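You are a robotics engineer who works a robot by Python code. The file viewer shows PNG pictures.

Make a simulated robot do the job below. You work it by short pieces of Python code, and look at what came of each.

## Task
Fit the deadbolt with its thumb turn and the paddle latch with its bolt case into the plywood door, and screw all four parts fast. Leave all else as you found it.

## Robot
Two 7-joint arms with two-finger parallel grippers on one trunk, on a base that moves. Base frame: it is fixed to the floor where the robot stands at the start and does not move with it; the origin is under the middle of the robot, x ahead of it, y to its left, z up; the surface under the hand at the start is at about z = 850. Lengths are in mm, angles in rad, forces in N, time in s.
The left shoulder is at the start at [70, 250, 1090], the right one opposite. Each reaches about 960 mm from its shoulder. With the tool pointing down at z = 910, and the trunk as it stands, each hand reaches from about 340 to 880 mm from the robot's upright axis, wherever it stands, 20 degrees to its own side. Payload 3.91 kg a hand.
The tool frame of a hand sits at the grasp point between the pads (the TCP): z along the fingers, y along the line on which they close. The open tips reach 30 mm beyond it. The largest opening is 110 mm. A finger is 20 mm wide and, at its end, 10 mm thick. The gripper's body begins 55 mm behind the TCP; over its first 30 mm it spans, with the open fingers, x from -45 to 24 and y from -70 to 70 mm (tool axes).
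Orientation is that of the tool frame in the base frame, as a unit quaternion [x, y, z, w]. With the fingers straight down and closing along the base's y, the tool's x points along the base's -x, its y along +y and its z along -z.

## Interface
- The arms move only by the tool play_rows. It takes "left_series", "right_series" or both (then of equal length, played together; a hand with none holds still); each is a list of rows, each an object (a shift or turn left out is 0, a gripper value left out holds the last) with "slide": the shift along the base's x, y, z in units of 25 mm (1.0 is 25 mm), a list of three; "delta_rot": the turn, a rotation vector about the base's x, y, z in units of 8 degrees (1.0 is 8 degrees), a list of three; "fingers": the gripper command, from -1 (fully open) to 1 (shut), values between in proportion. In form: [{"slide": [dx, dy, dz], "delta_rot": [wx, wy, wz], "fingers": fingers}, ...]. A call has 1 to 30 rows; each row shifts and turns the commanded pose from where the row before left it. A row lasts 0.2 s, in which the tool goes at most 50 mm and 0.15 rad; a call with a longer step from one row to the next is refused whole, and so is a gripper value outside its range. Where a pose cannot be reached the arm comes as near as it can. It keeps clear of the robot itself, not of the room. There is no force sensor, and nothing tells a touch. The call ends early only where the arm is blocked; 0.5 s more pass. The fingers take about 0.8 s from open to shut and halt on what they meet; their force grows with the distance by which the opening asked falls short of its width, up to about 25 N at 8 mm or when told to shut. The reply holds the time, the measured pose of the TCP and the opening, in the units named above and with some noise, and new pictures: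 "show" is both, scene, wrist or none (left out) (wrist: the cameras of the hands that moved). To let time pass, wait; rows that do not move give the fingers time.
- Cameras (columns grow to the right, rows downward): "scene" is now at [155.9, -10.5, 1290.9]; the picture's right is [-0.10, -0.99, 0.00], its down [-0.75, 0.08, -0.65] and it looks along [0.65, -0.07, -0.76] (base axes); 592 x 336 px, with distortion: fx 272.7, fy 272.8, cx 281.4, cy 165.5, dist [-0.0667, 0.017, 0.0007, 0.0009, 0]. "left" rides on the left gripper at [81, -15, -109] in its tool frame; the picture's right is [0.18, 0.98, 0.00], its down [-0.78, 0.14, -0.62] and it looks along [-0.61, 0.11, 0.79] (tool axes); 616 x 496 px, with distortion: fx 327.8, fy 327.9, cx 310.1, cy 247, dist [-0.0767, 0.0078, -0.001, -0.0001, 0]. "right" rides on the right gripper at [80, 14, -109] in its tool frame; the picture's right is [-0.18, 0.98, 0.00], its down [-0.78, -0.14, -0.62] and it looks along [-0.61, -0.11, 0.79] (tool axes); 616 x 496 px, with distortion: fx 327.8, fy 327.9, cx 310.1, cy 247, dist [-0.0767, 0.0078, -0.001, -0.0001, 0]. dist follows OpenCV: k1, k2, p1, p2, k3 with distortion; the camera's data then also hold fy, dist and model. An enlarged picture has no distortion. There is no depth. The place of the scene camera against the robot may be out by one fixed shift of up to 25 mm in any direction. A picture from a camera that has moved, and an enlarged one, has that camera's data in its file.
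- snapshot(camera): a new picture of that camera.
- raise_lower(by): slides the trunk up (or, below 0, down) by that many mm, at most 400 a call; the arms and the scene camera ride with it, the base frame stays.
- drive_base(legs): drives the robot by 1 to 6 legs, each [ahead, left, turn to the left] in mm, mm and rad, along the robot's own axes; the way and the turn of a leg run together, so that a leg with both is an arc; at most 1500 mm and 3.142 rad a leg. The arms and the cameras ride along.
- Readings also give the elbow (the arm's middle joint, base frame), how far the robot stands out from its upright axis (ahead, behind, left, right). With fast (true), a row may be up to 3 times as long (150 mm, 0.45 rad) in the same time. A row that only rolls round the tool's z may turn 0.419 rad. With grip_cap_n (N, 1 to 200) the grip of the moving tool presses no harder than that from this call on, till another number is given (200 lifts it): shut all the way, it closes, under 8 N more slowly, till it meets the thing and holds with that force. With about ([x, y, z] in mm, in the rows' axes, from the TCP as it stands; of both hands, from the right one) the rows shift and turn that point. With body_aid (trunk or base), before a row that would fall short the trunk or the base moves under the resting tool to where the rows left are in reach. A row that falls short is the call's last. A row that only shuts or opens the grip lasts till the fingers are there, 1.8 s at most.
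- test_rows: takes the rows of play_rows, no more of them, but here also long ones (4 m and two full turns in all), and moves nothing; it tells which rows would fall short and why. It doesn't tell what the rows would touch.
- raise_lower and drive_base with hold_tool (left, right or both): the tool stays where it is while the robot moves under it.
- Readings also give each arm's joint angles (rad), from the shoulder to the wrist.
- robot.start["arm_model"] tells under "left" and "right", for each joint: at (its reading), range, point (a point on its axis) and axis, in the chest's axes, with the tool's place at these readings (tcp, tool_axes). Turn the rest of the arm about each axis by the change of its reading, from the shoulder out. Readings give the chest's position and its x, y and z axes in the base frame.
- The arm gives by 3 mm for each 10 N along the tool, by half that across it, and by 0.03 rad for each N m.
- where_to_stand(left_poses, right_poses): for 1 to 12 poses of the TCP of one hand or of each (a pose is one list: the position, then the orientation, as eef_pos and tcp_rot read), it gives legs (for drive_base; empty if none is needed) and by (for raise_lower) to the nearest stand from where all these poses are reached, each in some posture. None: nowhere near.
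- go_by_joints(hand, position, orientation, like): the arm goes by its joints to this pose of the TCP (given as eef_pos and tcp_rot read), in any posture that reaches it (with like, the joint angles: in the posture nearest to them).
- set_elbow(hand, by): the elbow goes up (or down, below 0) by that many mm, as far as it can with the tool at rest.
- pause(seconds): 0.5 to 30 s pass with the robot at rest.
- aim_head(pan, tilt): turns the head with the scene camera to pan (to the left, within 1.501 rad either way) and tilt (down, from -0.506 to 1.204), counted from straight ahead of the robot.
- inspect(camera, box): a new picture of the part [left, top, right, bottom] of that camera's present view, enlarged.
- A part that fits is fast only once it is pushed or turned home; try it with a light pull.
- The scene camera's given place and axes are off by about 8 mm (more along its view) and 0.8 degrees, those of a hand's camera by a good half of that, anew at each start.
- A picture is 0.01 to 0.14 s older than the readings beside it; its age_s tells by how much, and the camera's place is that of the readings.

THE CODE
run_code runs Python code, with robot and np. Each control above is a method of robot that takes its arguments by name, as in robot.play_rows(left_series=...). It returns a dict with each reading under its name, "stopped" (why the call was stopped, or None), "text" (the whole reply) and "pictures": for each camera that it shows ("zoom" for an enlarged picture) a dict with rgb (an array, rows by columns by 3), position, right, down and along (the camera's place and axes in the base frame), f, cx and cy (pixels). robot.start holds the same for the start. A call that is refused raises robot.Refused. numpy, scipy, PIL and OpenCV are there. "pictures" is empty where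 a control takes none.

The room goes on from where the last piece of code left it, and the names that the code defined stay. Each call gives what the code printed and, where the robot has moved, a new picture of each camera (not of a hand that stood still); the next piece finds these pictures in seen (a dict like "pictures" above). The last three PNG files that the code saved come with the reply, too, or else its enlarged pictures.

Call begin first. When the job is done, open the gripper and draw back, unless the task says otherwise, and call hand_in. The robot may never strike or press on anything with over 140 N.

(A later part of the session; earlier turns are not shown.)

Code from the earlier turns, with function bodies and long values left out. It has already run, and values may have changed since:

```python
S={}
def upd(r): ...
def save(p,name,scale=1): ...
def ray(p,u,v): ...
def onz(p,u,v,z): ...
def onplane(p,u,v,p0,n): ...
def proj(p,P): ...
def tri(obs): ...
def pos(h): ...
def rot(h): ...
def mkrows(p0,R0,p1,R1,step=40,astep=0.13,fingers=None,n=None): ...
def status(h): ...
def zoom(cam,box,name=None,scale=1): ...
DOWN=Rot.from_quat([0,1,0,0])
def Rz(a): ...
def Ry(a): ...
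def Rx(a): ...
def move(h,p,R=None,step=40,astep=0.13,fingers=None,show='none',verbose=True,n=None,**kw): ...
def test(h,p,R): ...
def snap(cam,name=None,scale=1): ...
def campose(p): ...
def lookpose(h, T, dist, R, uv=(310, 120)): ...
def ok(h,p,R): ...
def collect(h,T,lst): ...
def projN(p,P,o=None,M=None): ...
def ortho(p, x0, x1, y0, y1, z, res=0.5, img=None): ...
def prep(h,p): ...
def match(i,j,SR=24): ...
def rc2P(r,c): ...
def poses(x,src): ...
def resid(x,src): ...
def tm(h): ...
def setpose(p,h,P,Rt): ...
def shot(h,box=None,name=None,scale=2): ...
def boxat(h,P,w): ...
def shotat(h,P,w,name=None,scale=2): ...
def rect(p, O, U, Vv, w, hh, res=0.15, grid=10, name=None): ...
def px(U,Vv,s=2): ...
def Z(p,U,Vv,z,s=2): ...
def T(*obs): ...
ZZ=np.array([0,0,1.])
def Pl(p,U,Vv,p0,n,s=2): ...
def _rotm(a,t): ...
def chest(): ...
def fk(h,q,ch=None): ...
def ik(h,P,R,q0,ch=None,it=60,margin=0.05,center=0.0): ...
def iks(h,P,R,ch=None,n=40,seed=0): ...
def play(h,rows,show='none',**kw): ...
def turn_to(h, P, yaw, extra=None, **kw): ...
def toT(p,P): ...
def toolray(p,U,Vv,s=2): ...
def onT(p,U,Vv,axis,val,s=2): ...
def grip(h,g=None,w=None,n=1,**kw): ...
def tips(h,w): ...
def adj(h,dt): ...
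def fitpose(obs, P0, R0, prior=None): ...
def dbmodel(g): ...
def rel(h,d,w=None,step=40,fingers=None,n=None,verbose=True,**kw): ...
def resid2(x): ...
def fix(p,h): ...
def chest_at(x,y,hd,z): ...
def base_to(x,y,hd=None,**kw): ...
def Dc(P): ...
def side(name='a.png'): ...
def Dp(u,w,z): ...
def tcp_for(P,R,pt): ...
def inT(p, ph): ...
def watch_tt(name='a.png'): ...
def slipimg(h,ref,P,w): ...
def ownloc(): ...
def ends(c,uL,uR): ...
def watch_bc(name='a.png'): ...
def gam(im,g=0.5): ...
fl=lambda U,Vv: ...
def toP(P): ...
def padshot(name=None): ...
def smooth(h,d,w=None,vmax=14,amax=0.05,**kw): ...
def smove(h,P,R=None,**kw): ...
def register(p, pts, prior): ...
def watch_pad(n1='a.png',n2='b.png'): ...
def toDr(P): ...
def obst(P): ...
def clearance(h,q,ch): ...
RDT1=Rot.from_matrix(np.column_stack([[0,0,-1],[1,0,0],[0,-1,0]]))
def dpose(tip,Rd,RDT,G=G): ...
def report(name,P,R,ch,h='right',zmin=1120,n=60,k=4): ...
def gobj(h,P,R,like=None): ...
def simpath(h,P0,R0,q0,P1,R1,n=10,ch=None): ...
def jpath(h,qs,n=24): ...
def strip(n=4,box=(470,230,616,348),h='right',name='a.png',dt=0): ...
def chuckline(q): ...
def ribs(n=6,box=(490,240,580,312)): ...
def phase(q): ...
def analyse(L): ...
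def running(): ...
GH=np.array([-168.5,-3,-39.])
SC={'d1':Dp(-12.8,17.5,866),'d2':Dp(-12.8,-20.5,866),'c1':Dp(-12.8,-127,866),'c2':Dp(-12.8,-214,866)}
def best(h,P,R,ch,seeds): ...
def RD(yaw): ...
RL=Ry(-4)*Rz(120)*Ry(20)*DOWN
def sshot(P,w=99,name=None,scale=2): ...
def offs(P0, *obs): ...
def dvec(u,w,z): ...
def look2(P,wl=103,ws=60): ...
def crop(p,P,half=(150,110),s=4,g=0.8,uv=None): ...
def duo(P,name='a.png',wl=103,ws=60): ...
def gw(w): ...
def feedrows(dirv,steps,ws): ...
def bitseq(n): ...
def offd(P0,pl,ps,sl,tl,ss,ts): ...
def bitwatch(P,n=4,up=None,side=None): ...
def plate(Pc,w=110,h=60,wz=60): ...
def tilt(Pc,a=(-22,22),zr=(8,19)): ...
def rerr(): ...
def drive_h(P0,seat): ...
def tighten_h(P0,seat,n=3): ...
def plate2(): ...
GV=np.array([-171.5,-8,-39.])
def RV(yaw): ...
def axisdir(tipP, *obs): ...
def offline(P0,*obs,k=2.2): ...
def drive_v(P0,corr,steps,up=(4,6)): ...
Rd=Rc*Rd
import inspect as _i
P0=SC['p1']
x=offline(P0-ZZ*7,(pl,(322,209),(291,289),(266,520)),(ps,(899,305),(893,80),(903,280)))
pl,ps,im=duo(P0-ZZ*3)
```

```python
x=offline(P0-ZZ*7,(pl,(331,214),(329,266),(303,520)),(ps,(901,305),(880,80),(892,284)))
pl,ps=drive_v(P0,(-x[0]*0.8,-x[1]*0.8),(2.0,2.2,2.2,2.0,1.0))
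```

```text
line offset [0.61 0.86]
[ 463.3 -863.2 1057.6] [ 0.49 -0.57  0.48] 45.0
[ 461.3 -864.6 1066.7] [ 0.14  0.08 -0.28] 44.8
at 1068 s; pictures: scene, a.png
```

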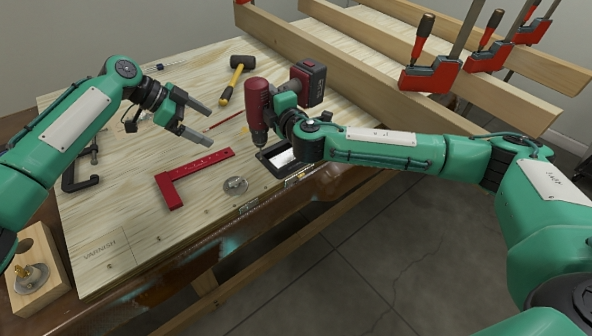

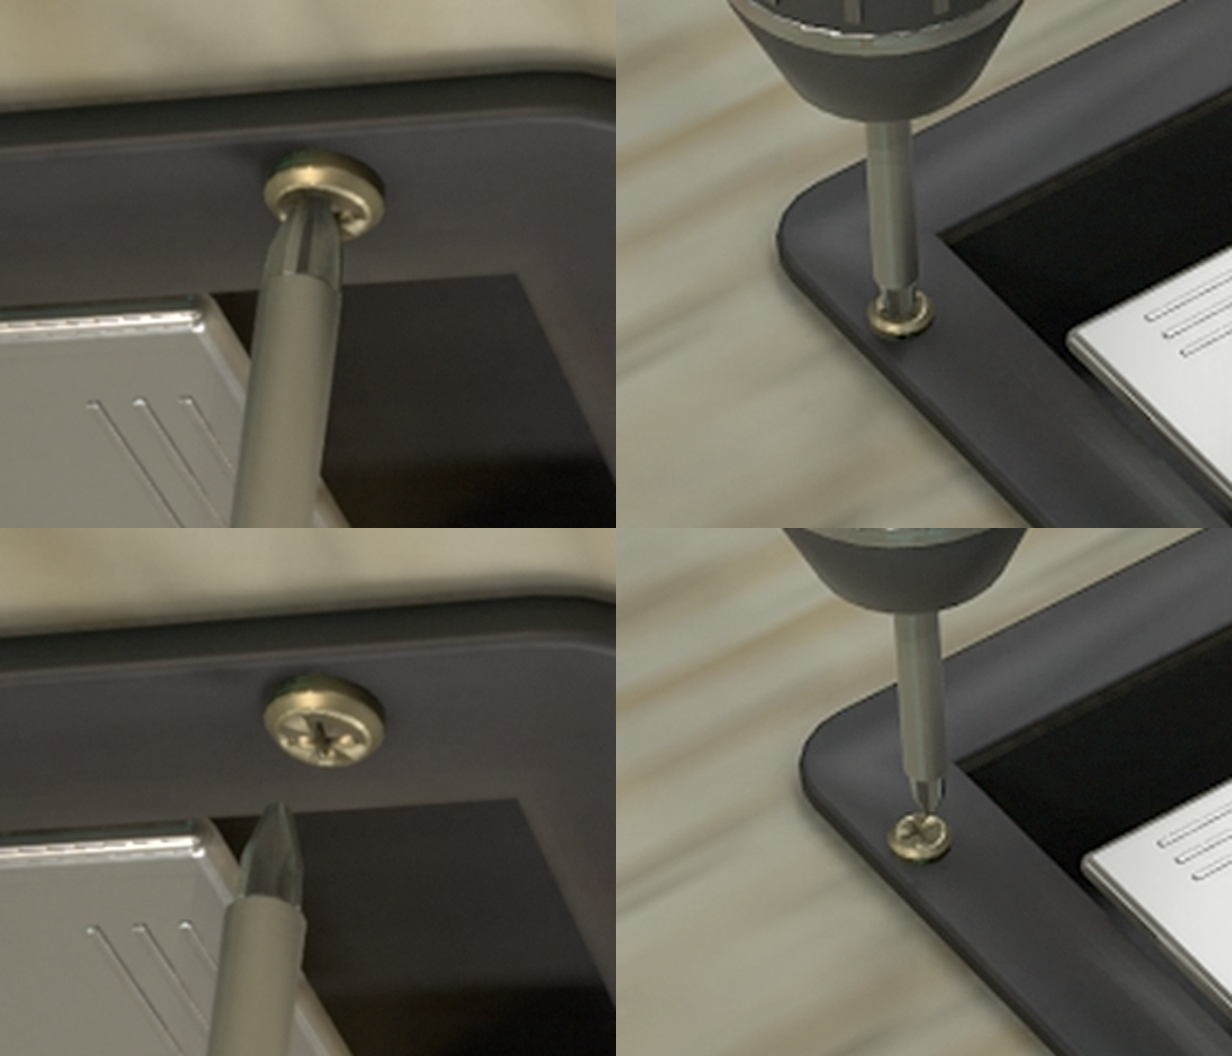

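```python
smooth('right',dvec(0,0,34))
print(GV,GH,RDT1.as_euler('xyz',degrees=True))
print(pos('right'),pos('left'),S['right_joint_pos'] if 'right_joint_pos' in S else list(S.keys()))
```

```text
right at [ 463.  -864.5 1101.2] w 44.8
[-171.5   -8.   -39. ] [-168.5   -3.   -39. ] [90. 90.  0.]
[ 463.  -864.5 1101.2] [ 516.9 -693.5 1041.1] ['stopped', 't', 'left_eef_pos', 'left_tcp_rot', 'left_width', 'left_joint angles', 'left_elbow', 'right_eef_pos', 'right_tcp_rot', 'right_width', 'right_joint angles', 'right_elbow', 'trunk travel left (down, up)', 'robot x, y, heading', 'stands out', 'chest position', 'chest axes', 'head pan, tilt', 'arm_model', "right joints allow a turn about the tool's z of", "left joints allow a turn about the tool's z of", 'right hand out of reach, approached as far as the arm can']
at 1072 s; pictures: scene, right
```

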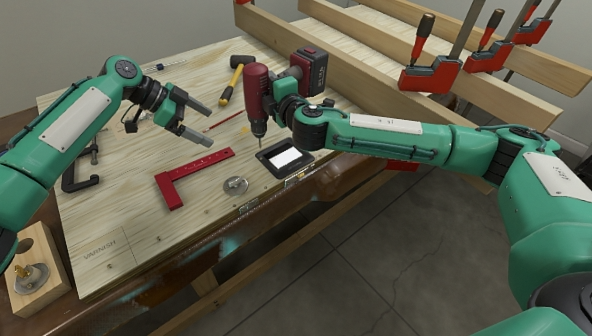

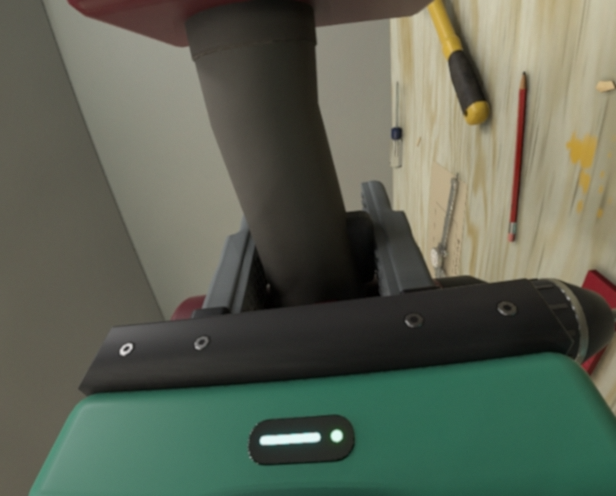

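```python
P1=SC['p1']; P0=SC['p2']
off=np.array([462.8,-862.3,1069.5])-P1   # TCP - tip
for dy in (0,-8,-14):
    Pt=P0+Rz(dy).apply(off)+ZZ*22
    print(dy,Pt.round(1)); simpath('right',pos('right'),rot('right'),S['right_joint angles'],Pt,Rz(dy)*Rd,ch=chest())
for yaw,pit,dist in ((-118,-45,300),(-110,-45,340),(-105,-50,350),(-100,-55,370)):
    R=Rz(yaw)*Ry(pit)*DOWN; P=lookpose('left',P0,dist,R)
    print(yaw,pit,dist,P.round(), 'rel',(P-P0).round()); simpath('left',pos('left'),rot('left'),S['left_joint angles'],P,R,ch=chest())
print('cur rel',(pos('left')-P1).round())
```

```text
0 [ 458.2 -983.7 1091.5]
end q [ 0.96  1.12 -1.17  1.76 -0.38 -0.57  0.08] elbow [  -78. -1055.  1140.] min clear 83 margin 0.59
-8 [ 451.9 -985.2 1091.5]
end q [ 0.97  1.1  -1.18  1.8  -0.34 -0.77  0.03] elbow [  -70. -1052.  1136.] min clear 83 margin 0.59
-14 [ 447.1 -985.7 1091.5]
end q [ 0.97  1.07 -1.18  1.82 -0.33 -0.92  0.01] elbow [  -62. -1049.  1131.] min clear 83 margin 0.59
-118 -45 300 [ 505. -825. 1021.] rel [ 60. 114. 122.]
IK fail at 0.8
end q [ 1.45 -0.35 -1.57  0.18  2.29 -1.28 -1.44] elbow [ 290. -431. 1200.] min clear 119 margin 0.05
-110 -45 340 [ 498. -784. 1040.] rel [ 54. 155. 141.]
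end q [ 1.33 -0.15 -1.16  0.66  1.73 -1.19 -1.04] elbow [ 326. -359. 1158.] min clear 133 margin 0.25
-105 -50 350 [ 489. -760. 1029.] rel [ 45. 180. 131.]
end q [ 1.24 -0.01 -1.15  0.93  1.69 -1.06 -0.89] elbow [ 337. -302. 1121.] min clear 118 margin 0.40
-100 -55 370 [ 478. -727. 1019.] rel [ 33. 212. 120.]
end q [ 1.15  0.13 -1.14  1.16  1.64 -0.94 -0.77] elbow [ 338. -246. 1087.] min clear 103 margin 0.45
cur rel [ 68. 125. 143.]
at 1072 s; pictures: none, as the robot has not moved
```

```python
dy=-8
Rd=Rz(dy)*Rd
Pt=P0+Rz(dy).apply(off)+ZZ*26
smove('right',Pt,Rd,vmax=14)
RLp=Rz(-110)*Ry(-45)*DOWN; Pl_=lookpose('left',P0,340,RLp)
smove('left',Pl_,RLp,vmax=14)
smove('right',Pt-ZZ*16,Rd)
print(rerr())
pl,ps,im=duo(P0)
```

```text
right at [ 452.6 -984.2 1094.4] w 44.8
left at [ 497.3 -783.8 1040.3] w 110.0
right at [ 451.6 -985.  1079.7] w 44.8
[-0.09 -0.05 -0.08]
at 1083 s; pictures: scene, right, left, a.png
```

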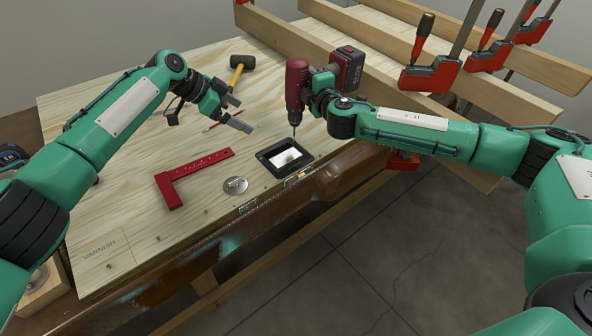

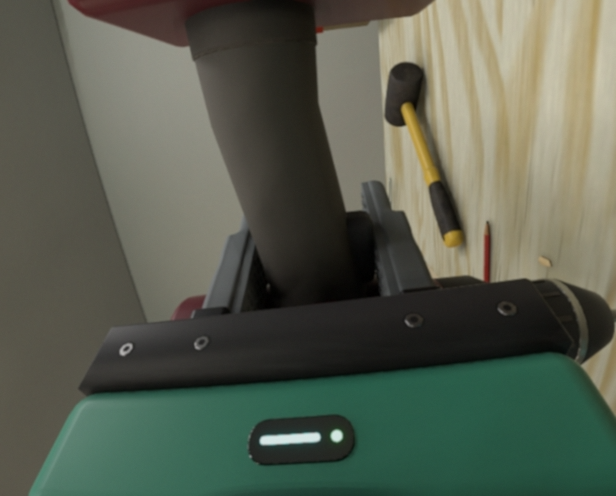

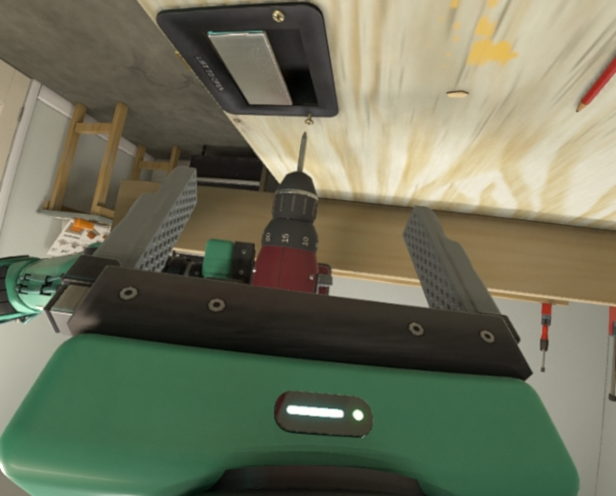

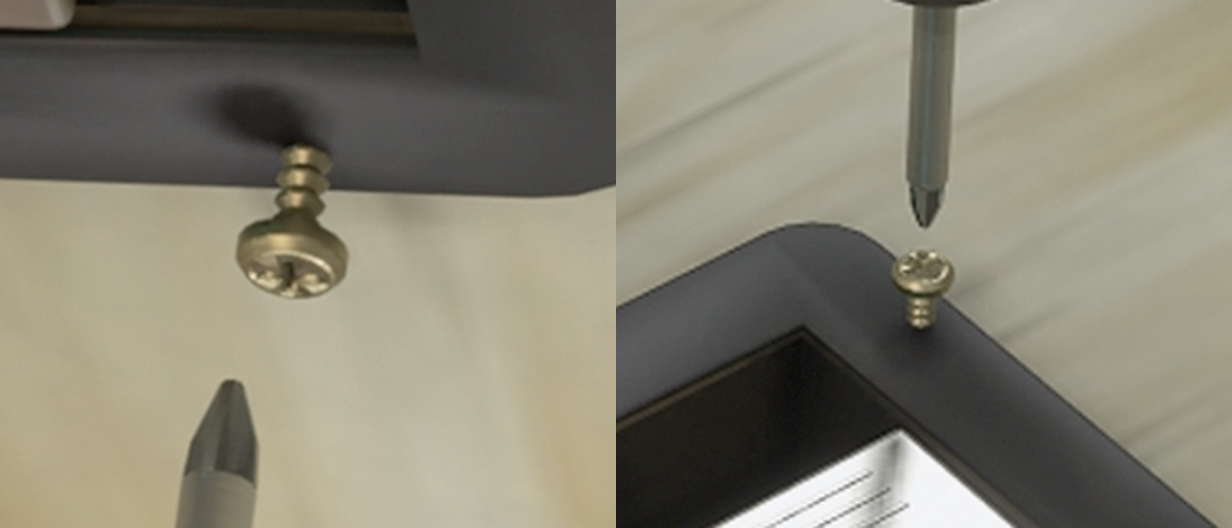

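```python
x=offd(P0,pl,ps,(290,273),(233,381),(922,267),(923,228)); print(x)
x2=offline(P0,(pl,(290,273),(233,381),(213,520)),(ps,(922,267),(934,20),(923,228)))
r=play('right',[{'slide':list(dvec(-x2[0]*0.6,-x2[1]*0.6,-2)/25)},{'slide':list(dvec(-x2[0]*0.4,-x2[1]*0.4,-2)/25)},{'slide':[0,0,0]}]); print(pos('right'),rerr())
pl,ps,im=duo(P0)
```

```text
offset [-2.57  2.39 10.26] res 0.00
[-2.57  2.39 10.26]
line offset [-2.61  2.52]
[ 453.9 -987.5 1074.7] [-0.09 -0.05 -0.08]
at 1086 s; pictures: scene, right, a.png
```

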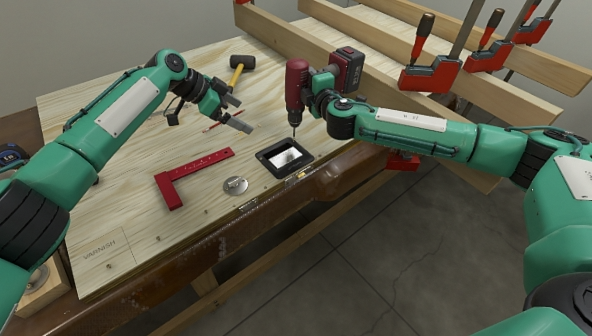

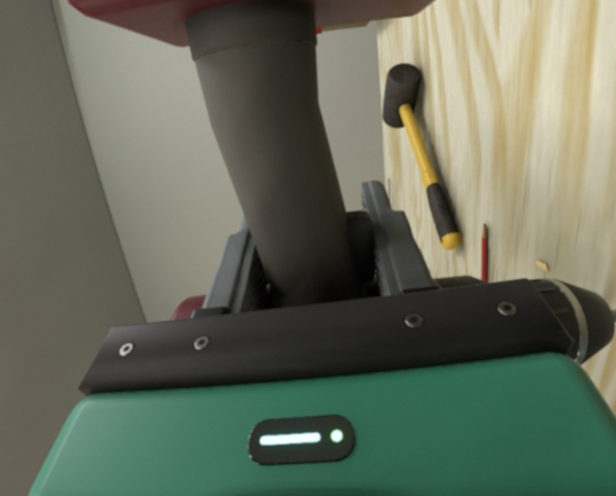

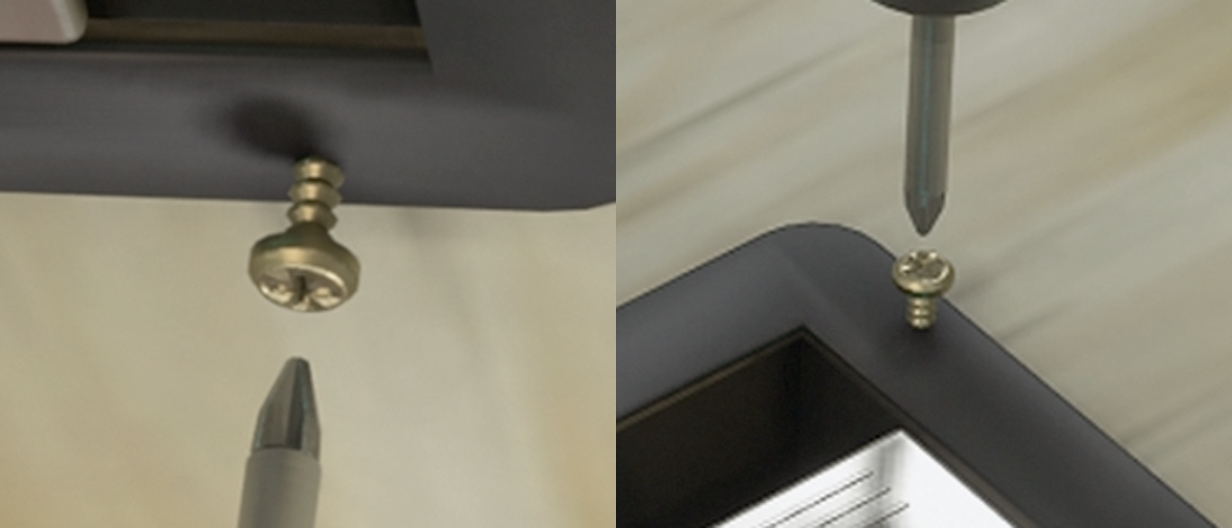

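```python
x=offd(P0,pl,ps,(302,286),(298,358),(922,267),(922,236))
x2=offline(P0,(pl,(302,286),(298,358),(277,520)),(ps,(922,267),(932,20),(922,236)))
r=play('right',[{'slide':list(dvec(-x2[0]*0.6,-x2[1]*0.6,-1.8)/25)},{'slide':list(dvec(0,0,-1.6)/25)},{'slide':[0,0,0]}]); print(pos('right'),rerr())
pl,ps,im=duo(P0)
```

```text
offset [ 0.44 -0.16  5.74] res 0.79
line offset [ 0.4  -0.08]
[ 453.5 -987.8 1071.9] [-0.09 -0.05 -0.08]
at 1089 s; pictures: scene, a.png
```

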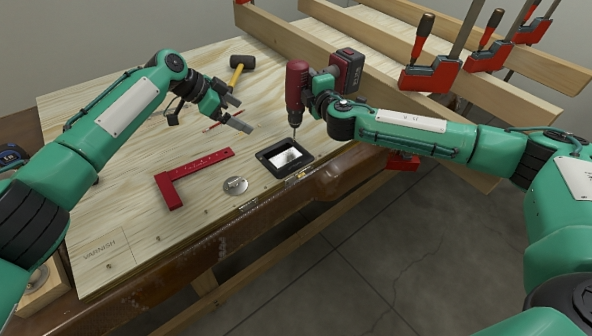

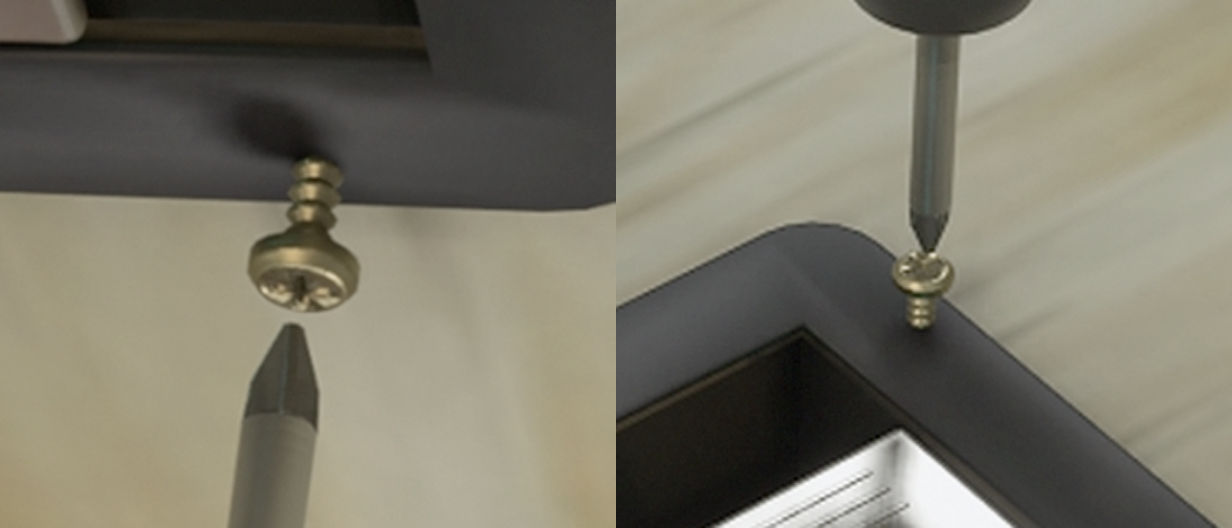

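```python
x=offd(P0,pl,ps,(302,286),(293,323),(922,267),(928,254))
x2=offline(P0,(pl,(302,286),(293,323),(268,520)),(ps,(922,267),(938,40),(928,254)))
pl,ps=drive_v(P0,(-x2[0]*0.8,-x2[1]*0.8),(1.5,1.6,2.2,2.5,2.5,2.5,2.0,1.3))
```

```text
offset [-0.47 -0.64  2.66] res 0.59
line offset [-0.48 -0.6 ]
[ 454.8 -988.3 1059.8] [-0.06 -0.32  0.8 ] 44.9
[ 452.4 -988.1 1065.3] [ 0.11  0.1  -0.04] 44.9
at 1094 s; pictures: scene, right, a.png
```

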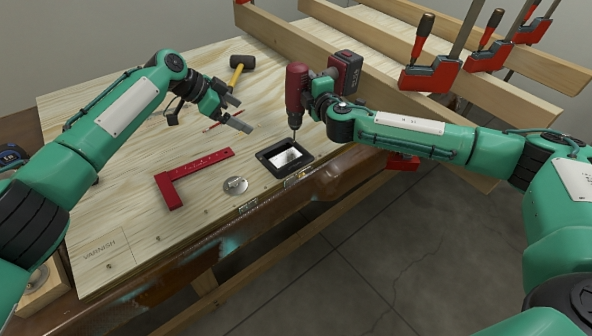

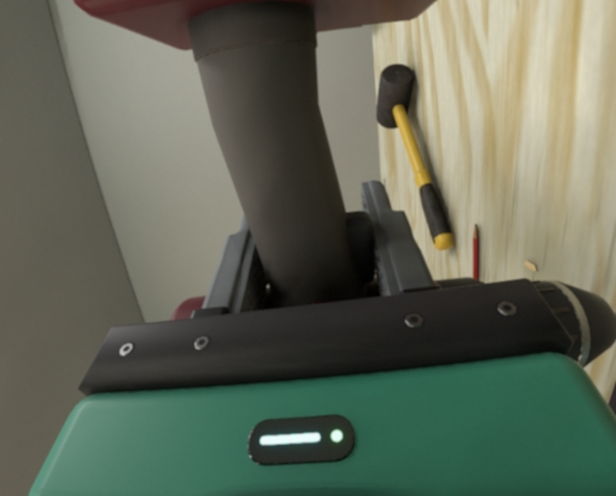

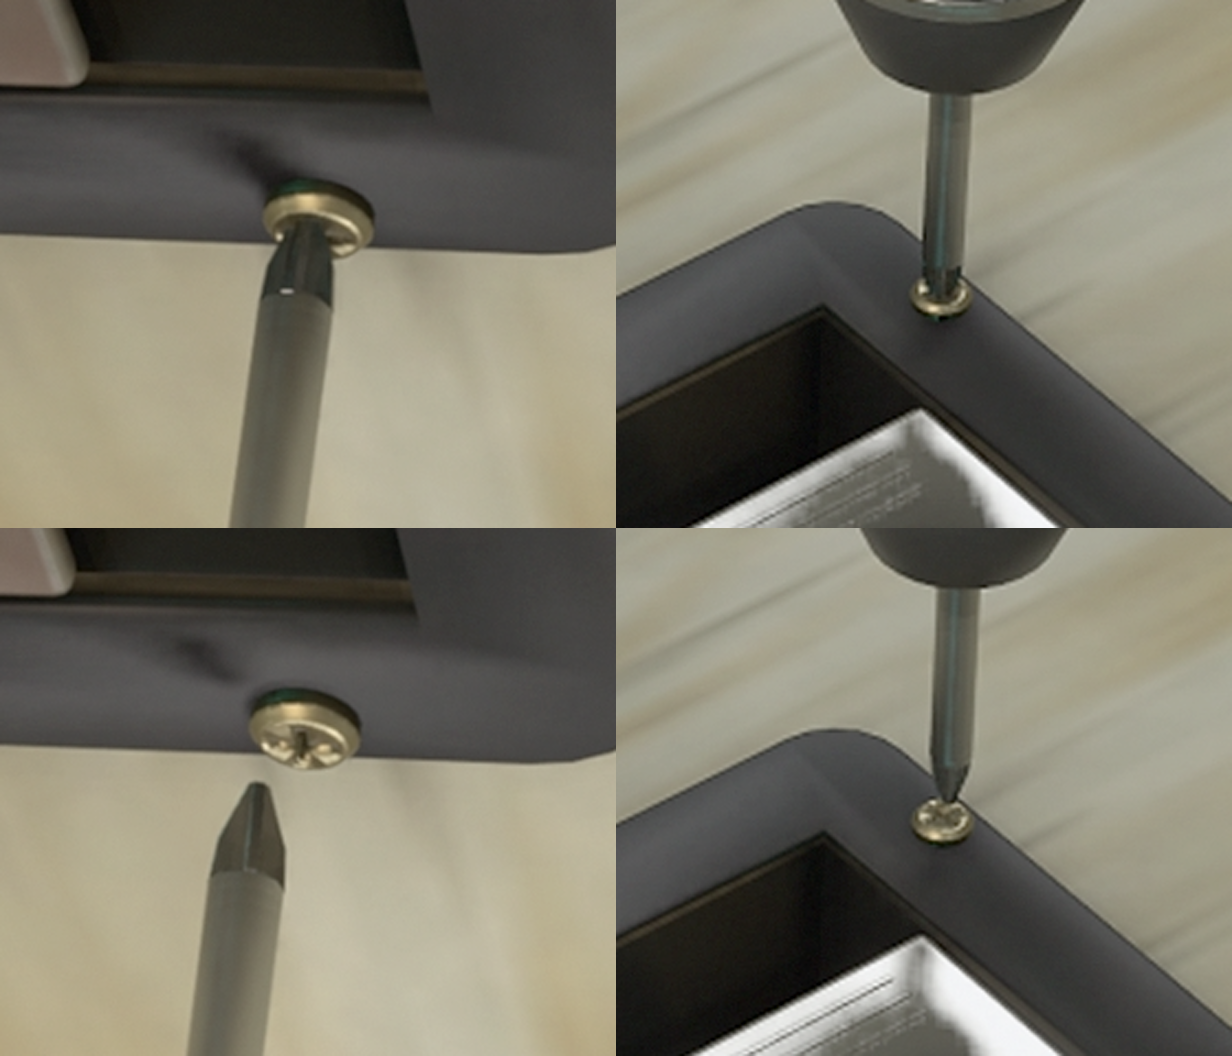

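```python
x=offd(P0-ZZ*7,pl,ps,(303,218),(258,255),(943,290),(950,274))
x2=offline(P0-ZZ*7,(pl,(303,218),(258,255),(227,520)),(ps,(943,290),(958,70),(950,274)))
r=play('right',[{'slide':list(dvec(-x2[0]*0.9,-x2[1]*0.9,0)/25)},{'slide':[0,0,0]}]); print(pos('right'),rerr())
pl,ps,im=duo(P0-ZZ*3)
```

```text
offset [-2.62  1.28  4.19] res 3.18
line offset [-2.9   1.31]
[ 457.1 -988.1 1066.4] [ 0.02 -0.06  0.03]
at 1097 s; pictures: scene, a.png
```

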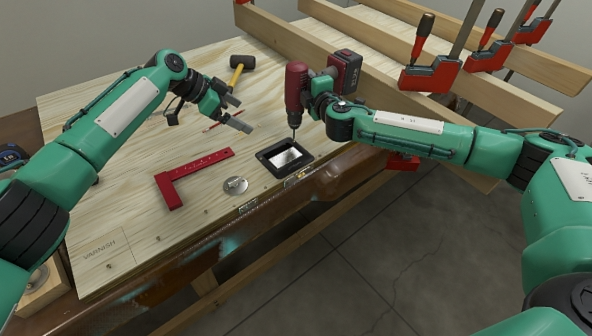

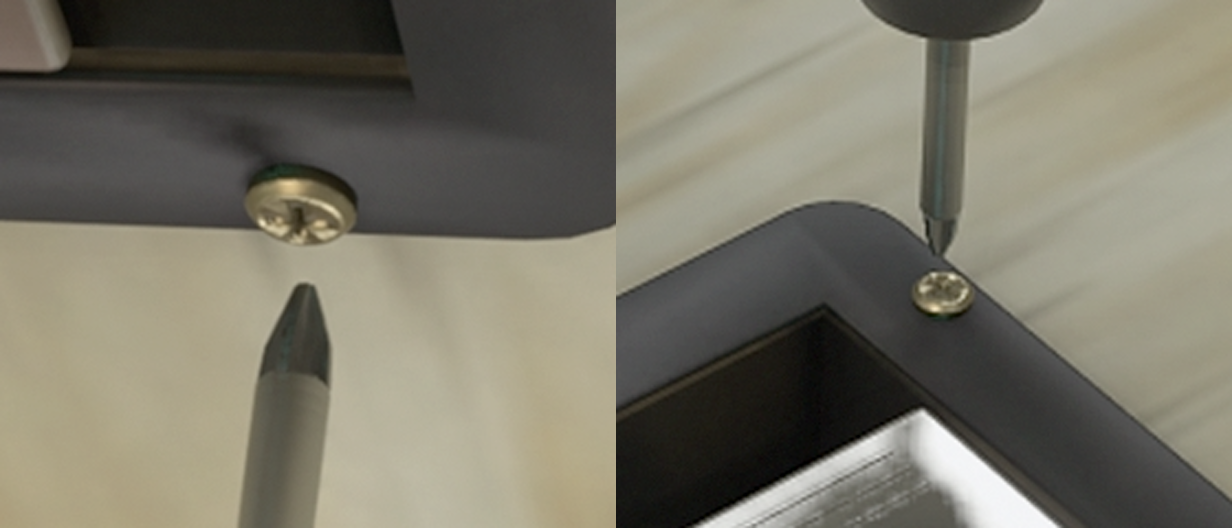

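```python
x=offd(P0-ZZ*7,pl,ps,(299,218),(306,283),(943,290),(938,258))
x2=offline(P0-ZZ*7,(pl,(299,218),(306,283),(278,520)),(ps,(943,290),(948,50),(938,258)))
r=play('right',[{'slide':list(dvec(-x2[0]*0.6,-x2[1]*0.6,-2.5)/25)},{'slide':[0,0,0]}]); print(pos('right'),rerr())
pl,ps,im=duo(P0-ZZ*3)
```

```text
offset [1.31 0.05 5.34] res 0.37
line offset [1.21 0.19]
[ 454.4 -988.5 1064.1] [ 0.02 -0.06  0.03]
at 1100 s; pictures: scene, a.png
```

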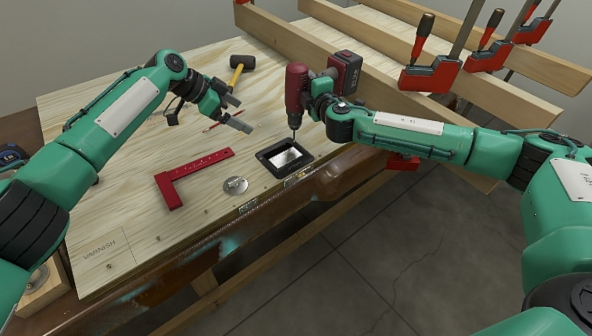

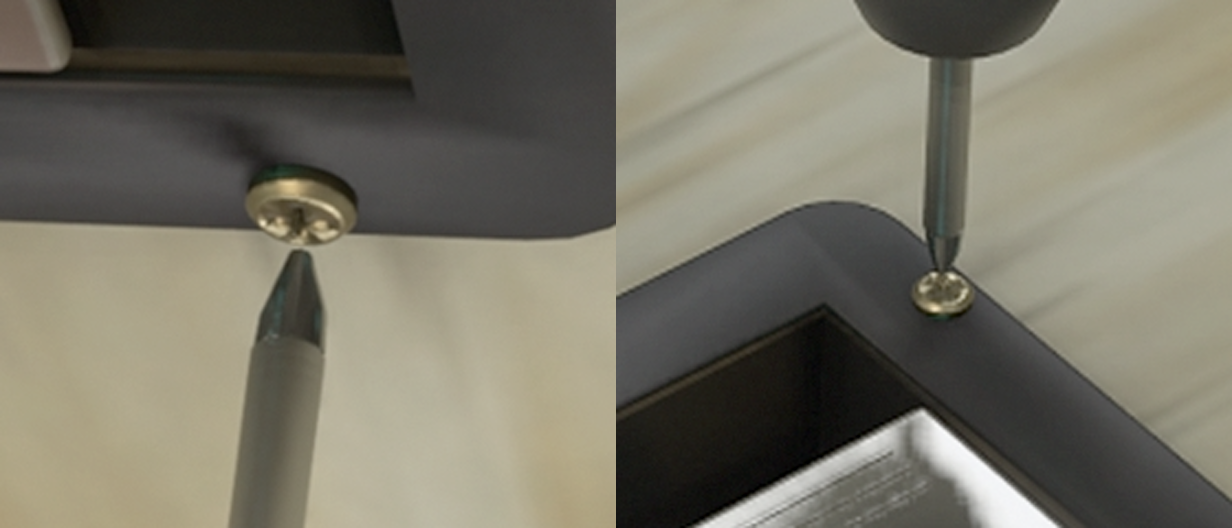

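```python
x2=offline(P0-ZZ*7,(pl,(299,218),(302,250),(268,520)),(ps,(943,290),(951,65),(942,274)))
pl,ps=drive_v(P0,(-x2[0]*0.6,-x2[1]*0.6),(1.6,2.2,2.2,2.0,1.0),up=(4,6,6))
```

```text
line offset [ 0.52 -0.13]
[ 455.4 -989.8 1059.2] [ 0.22 -0.71  1.03] 45.0
[ 454.6 -989.  1070.2] [ 0.01  0.23 -0.04] 44.9
at 1105 s; pictures: scene, right, a.png
```

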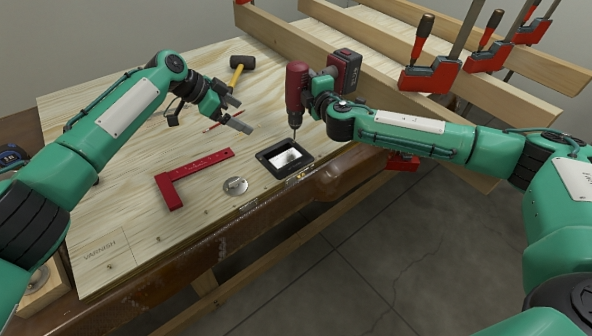

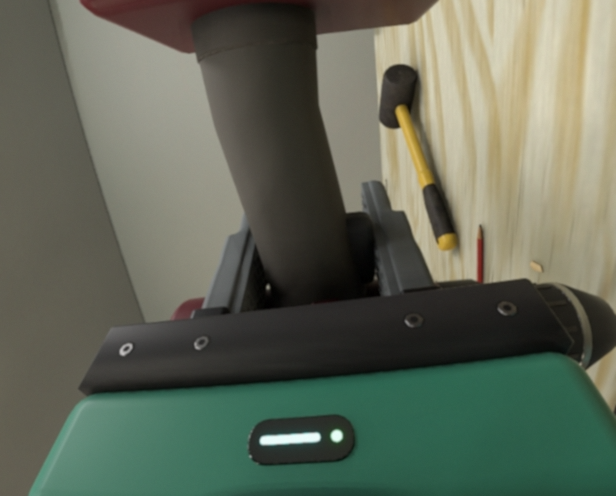

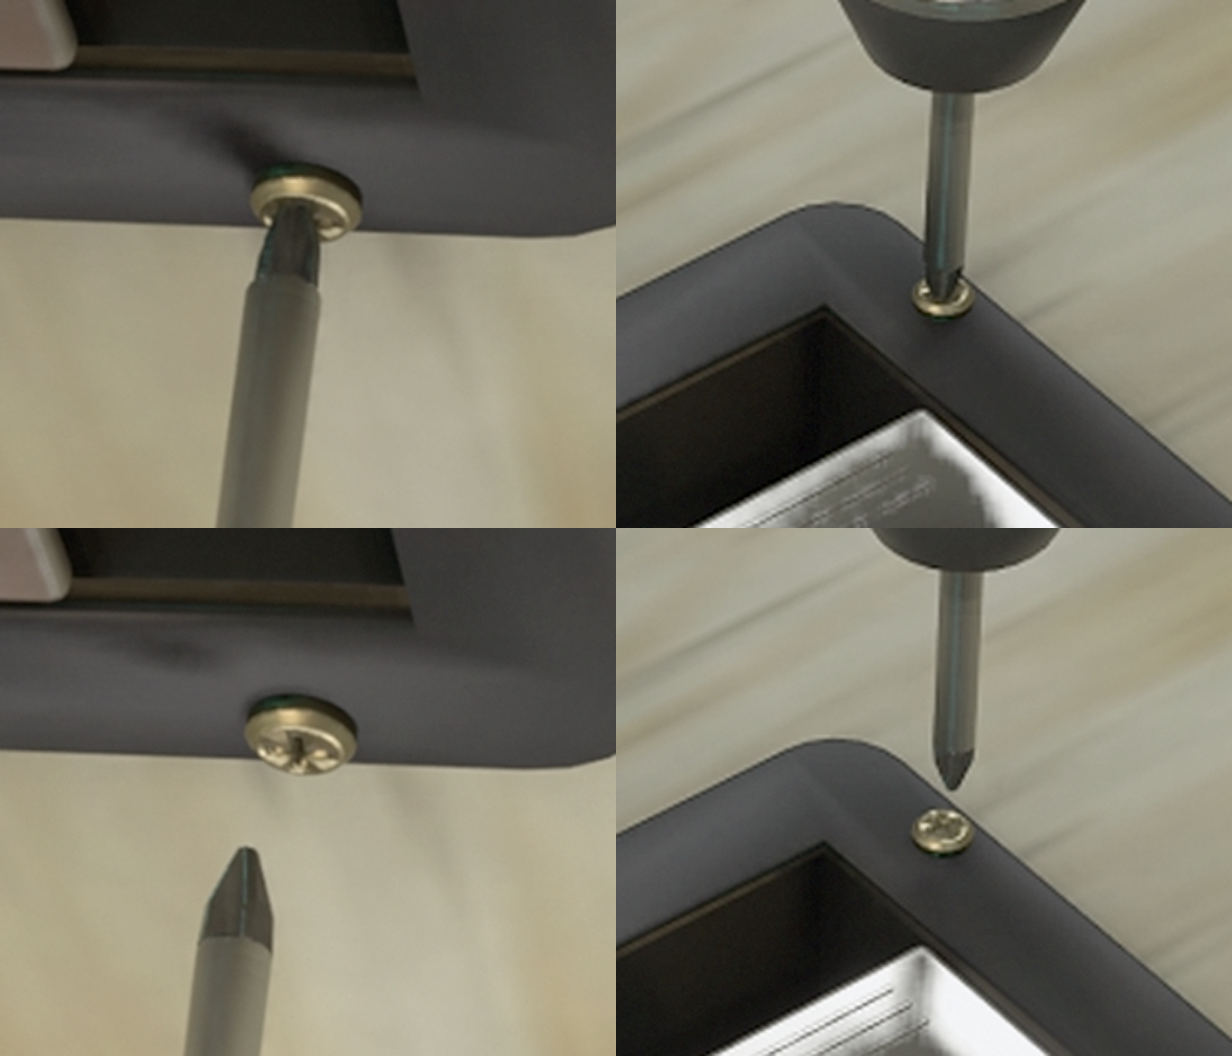

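```python
smooth('right',dvec(0,0,70))
for k,v in SC.items(): print(k,np.round(v,1),np.round(Dc(v),1))
print(RL.as_euler('ZYX',degrees=True), (RL*DOWN.inv()).as_euler('ZYX',degrees=True))
Tt=(SC['t1']+SC['t2'])/2; Tt[2]=890
for yaw in (-20,-40,-60,-80,-95):
  for pit in (-60,-68):
    R=Rz(yaw)*Ry(pit)*DOWN
    for dist in (230,):
        P=lookpose('left',Tt,dist,R,uv=(310,110))
        cam=P+R.apply([81,-15,-109])
        print(yaw,pit,dist,'tcp',P.round(),'cam',cam.round(),Dc(cam).round()); simpath('left',pos('left'),rot('left'),S['left_joint angles'],P,R,ch=chest())
```

```text
right at [ 455.3 -988.8 1140.5] w 44.9
d1 [ 342.  -684.5  866. ] [-13.  19. 866.]
d2 [ 340.5 -725.5  865. ] [-13. -22. 865.]
c1 [ 336.7 -830.4  866. ] [ -12.8 -127.   866. ]
c2 [ 333.4 -917.4  866. ] [ -12.8 -214.   866. ]
t1 [ 415.1 -683.3  899. ] [ 60.  23. 899.]
t2 [ 413.3 -732.3  899. ] [ 60. -26. 899.]
p1 [ 449.  -818.2  898.5] [  99.  -110.5  898.5]
p2 [ 444.4 -939.6  898.5] [  99.  -232.   898.5]
[ -61.34  -21.96 -176.27] [118.66  21.96  -3.73]
-20 -60 230 tcp [ 334. -674.  964.] cam [ 202. -642.  949.] [-155.   56.  949.]
end q [ 0.89  0.05 -1.45  1.8  -0.14 -1.64  1.38] elbow [ 277. -266.  997.] min clear 36 margin 0.37
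-20 -68 230 tcp [ 325. -671.  952.] cam [ 196. -640.  917.] [-160.   58.  917.]
end q [ 0.72  0.05 -1.4   1.8  -0.44 -1.56  1.3 ] elbow [ 231. -255.  948.] min clear 24 margin 0.40
-40 -60 230 tcp [ 350. -649.  964.] cam [ 237. -573.  949.] [-122.  126.  949.]
end q [ 0.82  0.25 -1.34  1.93 -0.03 -1.27  1.09] elbow [ 275. -184.  984.] min clear 25 margin 0.38
-40 -68 230 tcp [ 343. -642.  952.] cam [ 232. -569.  917.] [-127.  130.  917.]
end q [ 0.61  0.24 -1.22  1.94 -0.28 -1.14  1.01] elbow [ 215. -171.  930.] min clear 23 margin 0.39
-60 -60 230 tcp [ 374. -630.  964.] cam [ 294. -521.  949.] [-67. 181. 949.]
end q [ 0.82  0.4  -1.23  1.92  0.32 -0.89  0.69] elbow [ 277. -123.  996.] min clear 34 margin 0.37
-60 -68 230 tcp [ 369. -622.  952.] cam [ 291. -516.  917.] [-71. 186. 917.]
end q [ 0.61  0.39 -1.09  1.93  0.18 -0.75  0.59] elbow [ 224. -112.  946.] min clear 22 margin 0.38
-80 -60 230 tcp [ 403. -621.  964.] cam [ 365. -491.  949.] [  3. 213. 949.]
end q [ 0.93  0.49 -1.25  1.77  0.99 -0.61  0.04] elbow [ 301.  -97. 1037.] min clear 43 margin 0.36
-80 -68 230 tcp [ 401. -612.  952.] cam [ 364. -485.  917.] [  1. 219. 917.]
end q [ 0.81  0.51 -1.18  1.77  1.03 -0.46 -0.11] elbow [ 273.  -81. 1006.] min clear 22 margin 0.36
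-95 -60 230 tcp [ 426. -621.  964.] cam [ 423. -486.  949.] [ 60. 221. 949.]
end q [ 0.94  0.45 -1.17  1.59  1.56 -0.73 -0.65] elbow [ 306. -113. 1038.] min clear 43 margin 0.34
-95 -68 230 tcp [ 427. -612.  952.] cam [ 423. -480.  917.] [ 60. 227. 917.]
end q [ 0.82  0.45 -1.07  1.56  1.7  -0.68 -0.87] elbow [ 279. -104. 1005.] min clear 22 margin 0.35
at 1109 s; pictures: scene, right
```

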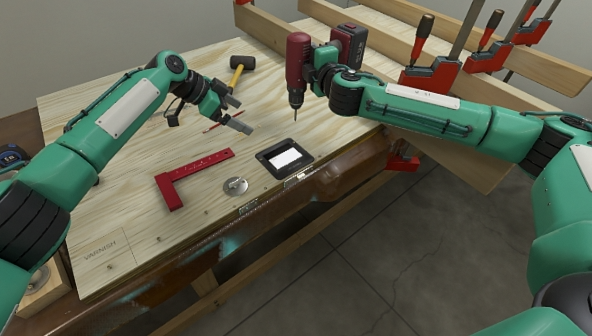

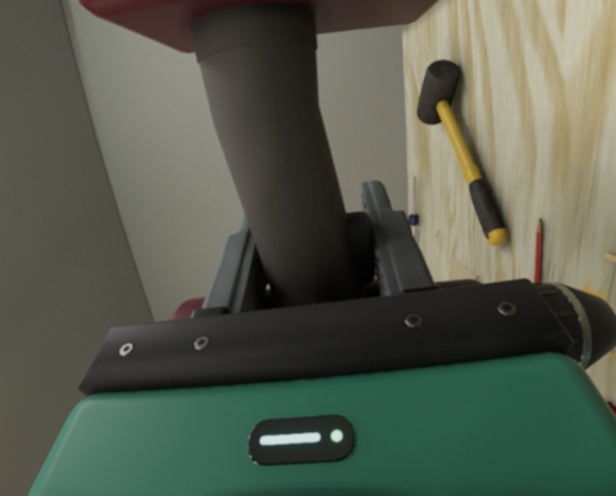

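```python
R=Rz(-35)*Ry(-64)*DOWN
Pv=lookpose('left',Tt,265,R,uv=(310,110)); print(Pv, Pv+R.apply([81,-15,-109]))
simpath('left',pos('left'),rot('left'),S['left_joint angles'],np.array([400,-680,1060.]),Rz(-80)*Ry(-52)*DOWN,ch=chest())
smove('left',(420,-690,1060.),Rz(-85)*Ry(-52)*DOWN,vmax=20,amax=0.07)
print(S['left_elbow'])
smove('left',Pv+ZZ*90,R,vmax=20,amax=0.07)
print(S['left_elbow'],S['chest position'],S['left_joint angles'])
```

```text
[ 311.98 -633.21  964.8 ] [ 194.04 -568.93  939.78]
end q [ 1.22  0.34 -1.32  1.73  1.08 -0.85  0.22] elbow [ 353. -167. 1121.] min clear 135 margin 0.34
left at [ 419.  -689.6 1059.9] w 110.0
[352.5, -171.9, 1123.3]
left at [ 312.9 -633.1 1056.7] w 110.0
[296.8, -207.8, 1012.9] [-152.8, -417.3, 1245.2] [0.929, 0.195, -1.33, 2.128, -0.03, -1.58, 1.14]
at 1119 s; pictures: scene, left
```

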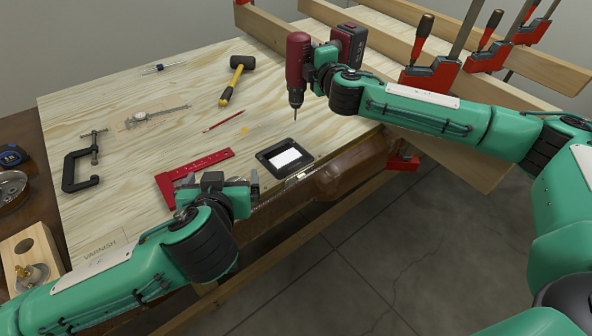

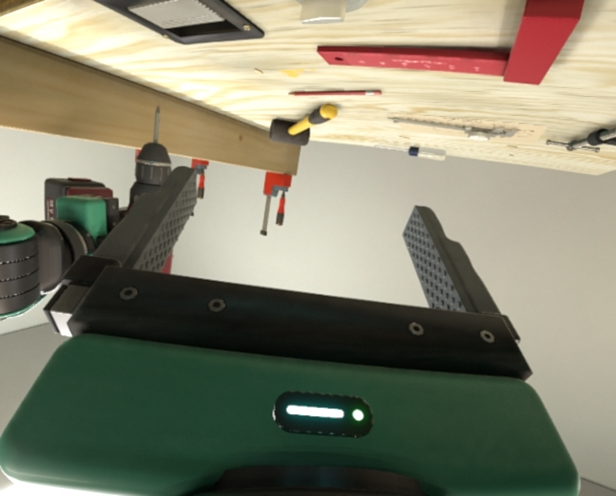

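```python
r=robot.set_elbow(hand='left',by=90); upd(r); print(S['left_elbow'],S['left_joint angles'])
smove('left',Pv+ZZ*40,R,vmax=14); print(S['left_elbow'],S['left_joint angles'])
```

```text
[343.1, -207.8, 1093.6] [1.173, 0.229, -1.541, 2.126, 0.091, -1.573, 1.401]
left at [ 311.9 -632.9 1003.1] w 110.0
[330.4, -197.7, 1067.1] [1.1, 0.243, -1.618, 2.077, -0.024, -1.504, 1.452]
at 1125 s; pictures: scene, left
```

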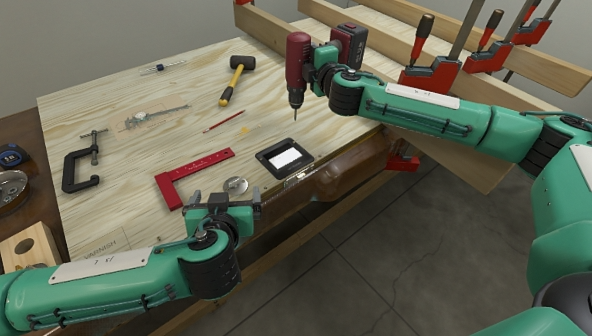

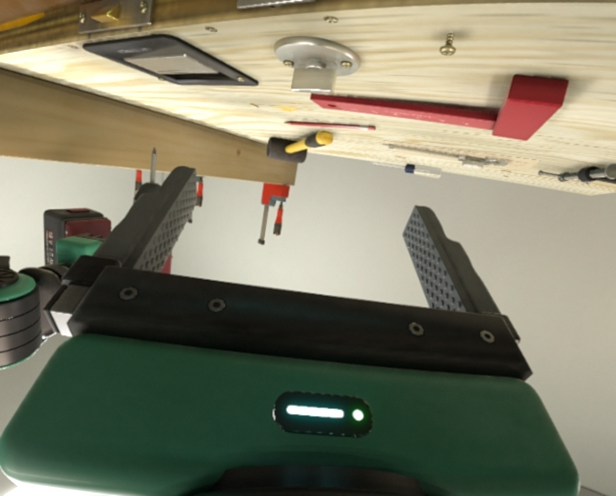

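```python
smove('left',Pv+ZZ*(-25)+np.array([-5,0,0]),R,vmax=12); print(S['left_elbow'],S['left_joint angles'])
def lowshots(Ps,ws):
    ims=[]
    for P,w in zip(Ps,ws):
        p=shotat('left',P,w); ims.append(gam(p['rgb'],0.85)[::-1,::-1])
    return ims
ims=lowshots([Tt,Dp(99,-170,890),SC['p1']-ZZ*8,SC['p2']-ZZ*8],[103,150,60,60])
save(np.vstack([np.hstack(ims[:2]),np.hstack(ims[2:])]),'a.png')
```

```text
left at [ 306.7 -633.5  940.5] w 110.0
[315.4, -193.5, 1038.7] [1.023, 0.243, -1.7, 1.997, -0.14, -1.436, 1.515]
at 1129 s; pictures: scene, left, a.png
```

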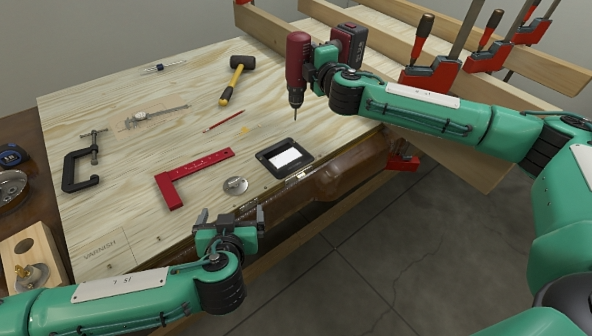

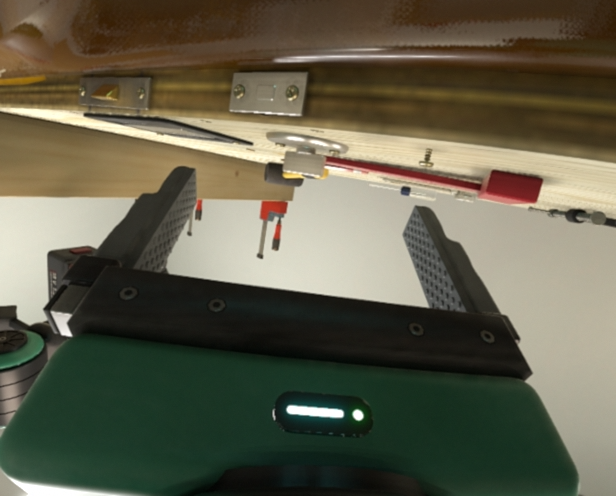

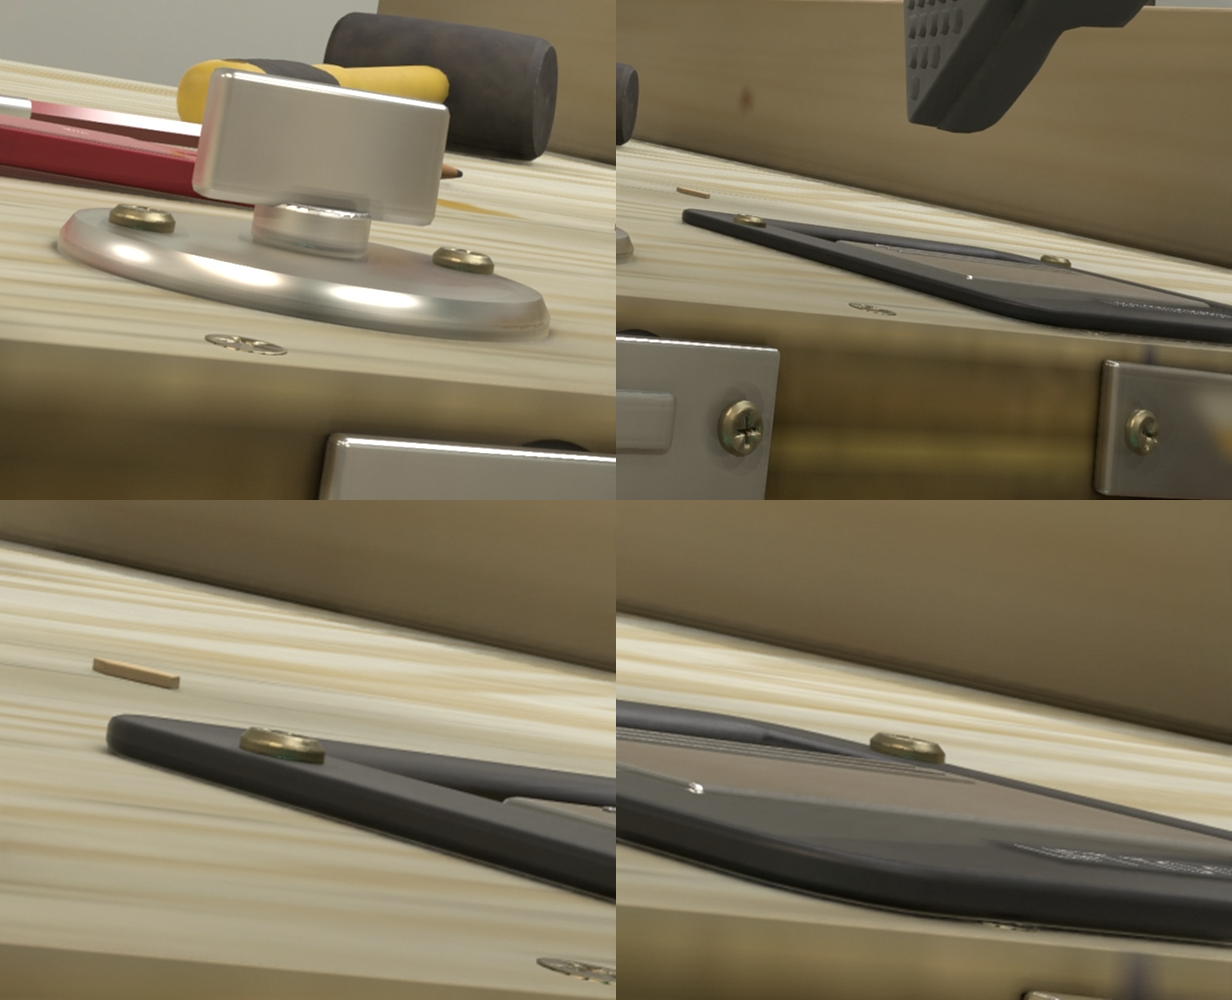

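```python
ims=lowshots([SC['t1']-ZZ*7,SC['t2']-ZZ*7,Dp(-3,-1,865),Dp(-3,-170,865)],[52,52,110,110])
save(np.vstack([np.hstack(ims[:2]),np.hstack(ims[2:])]),'a.png')
```

```text
at 1132 s; pictures: a.png
```

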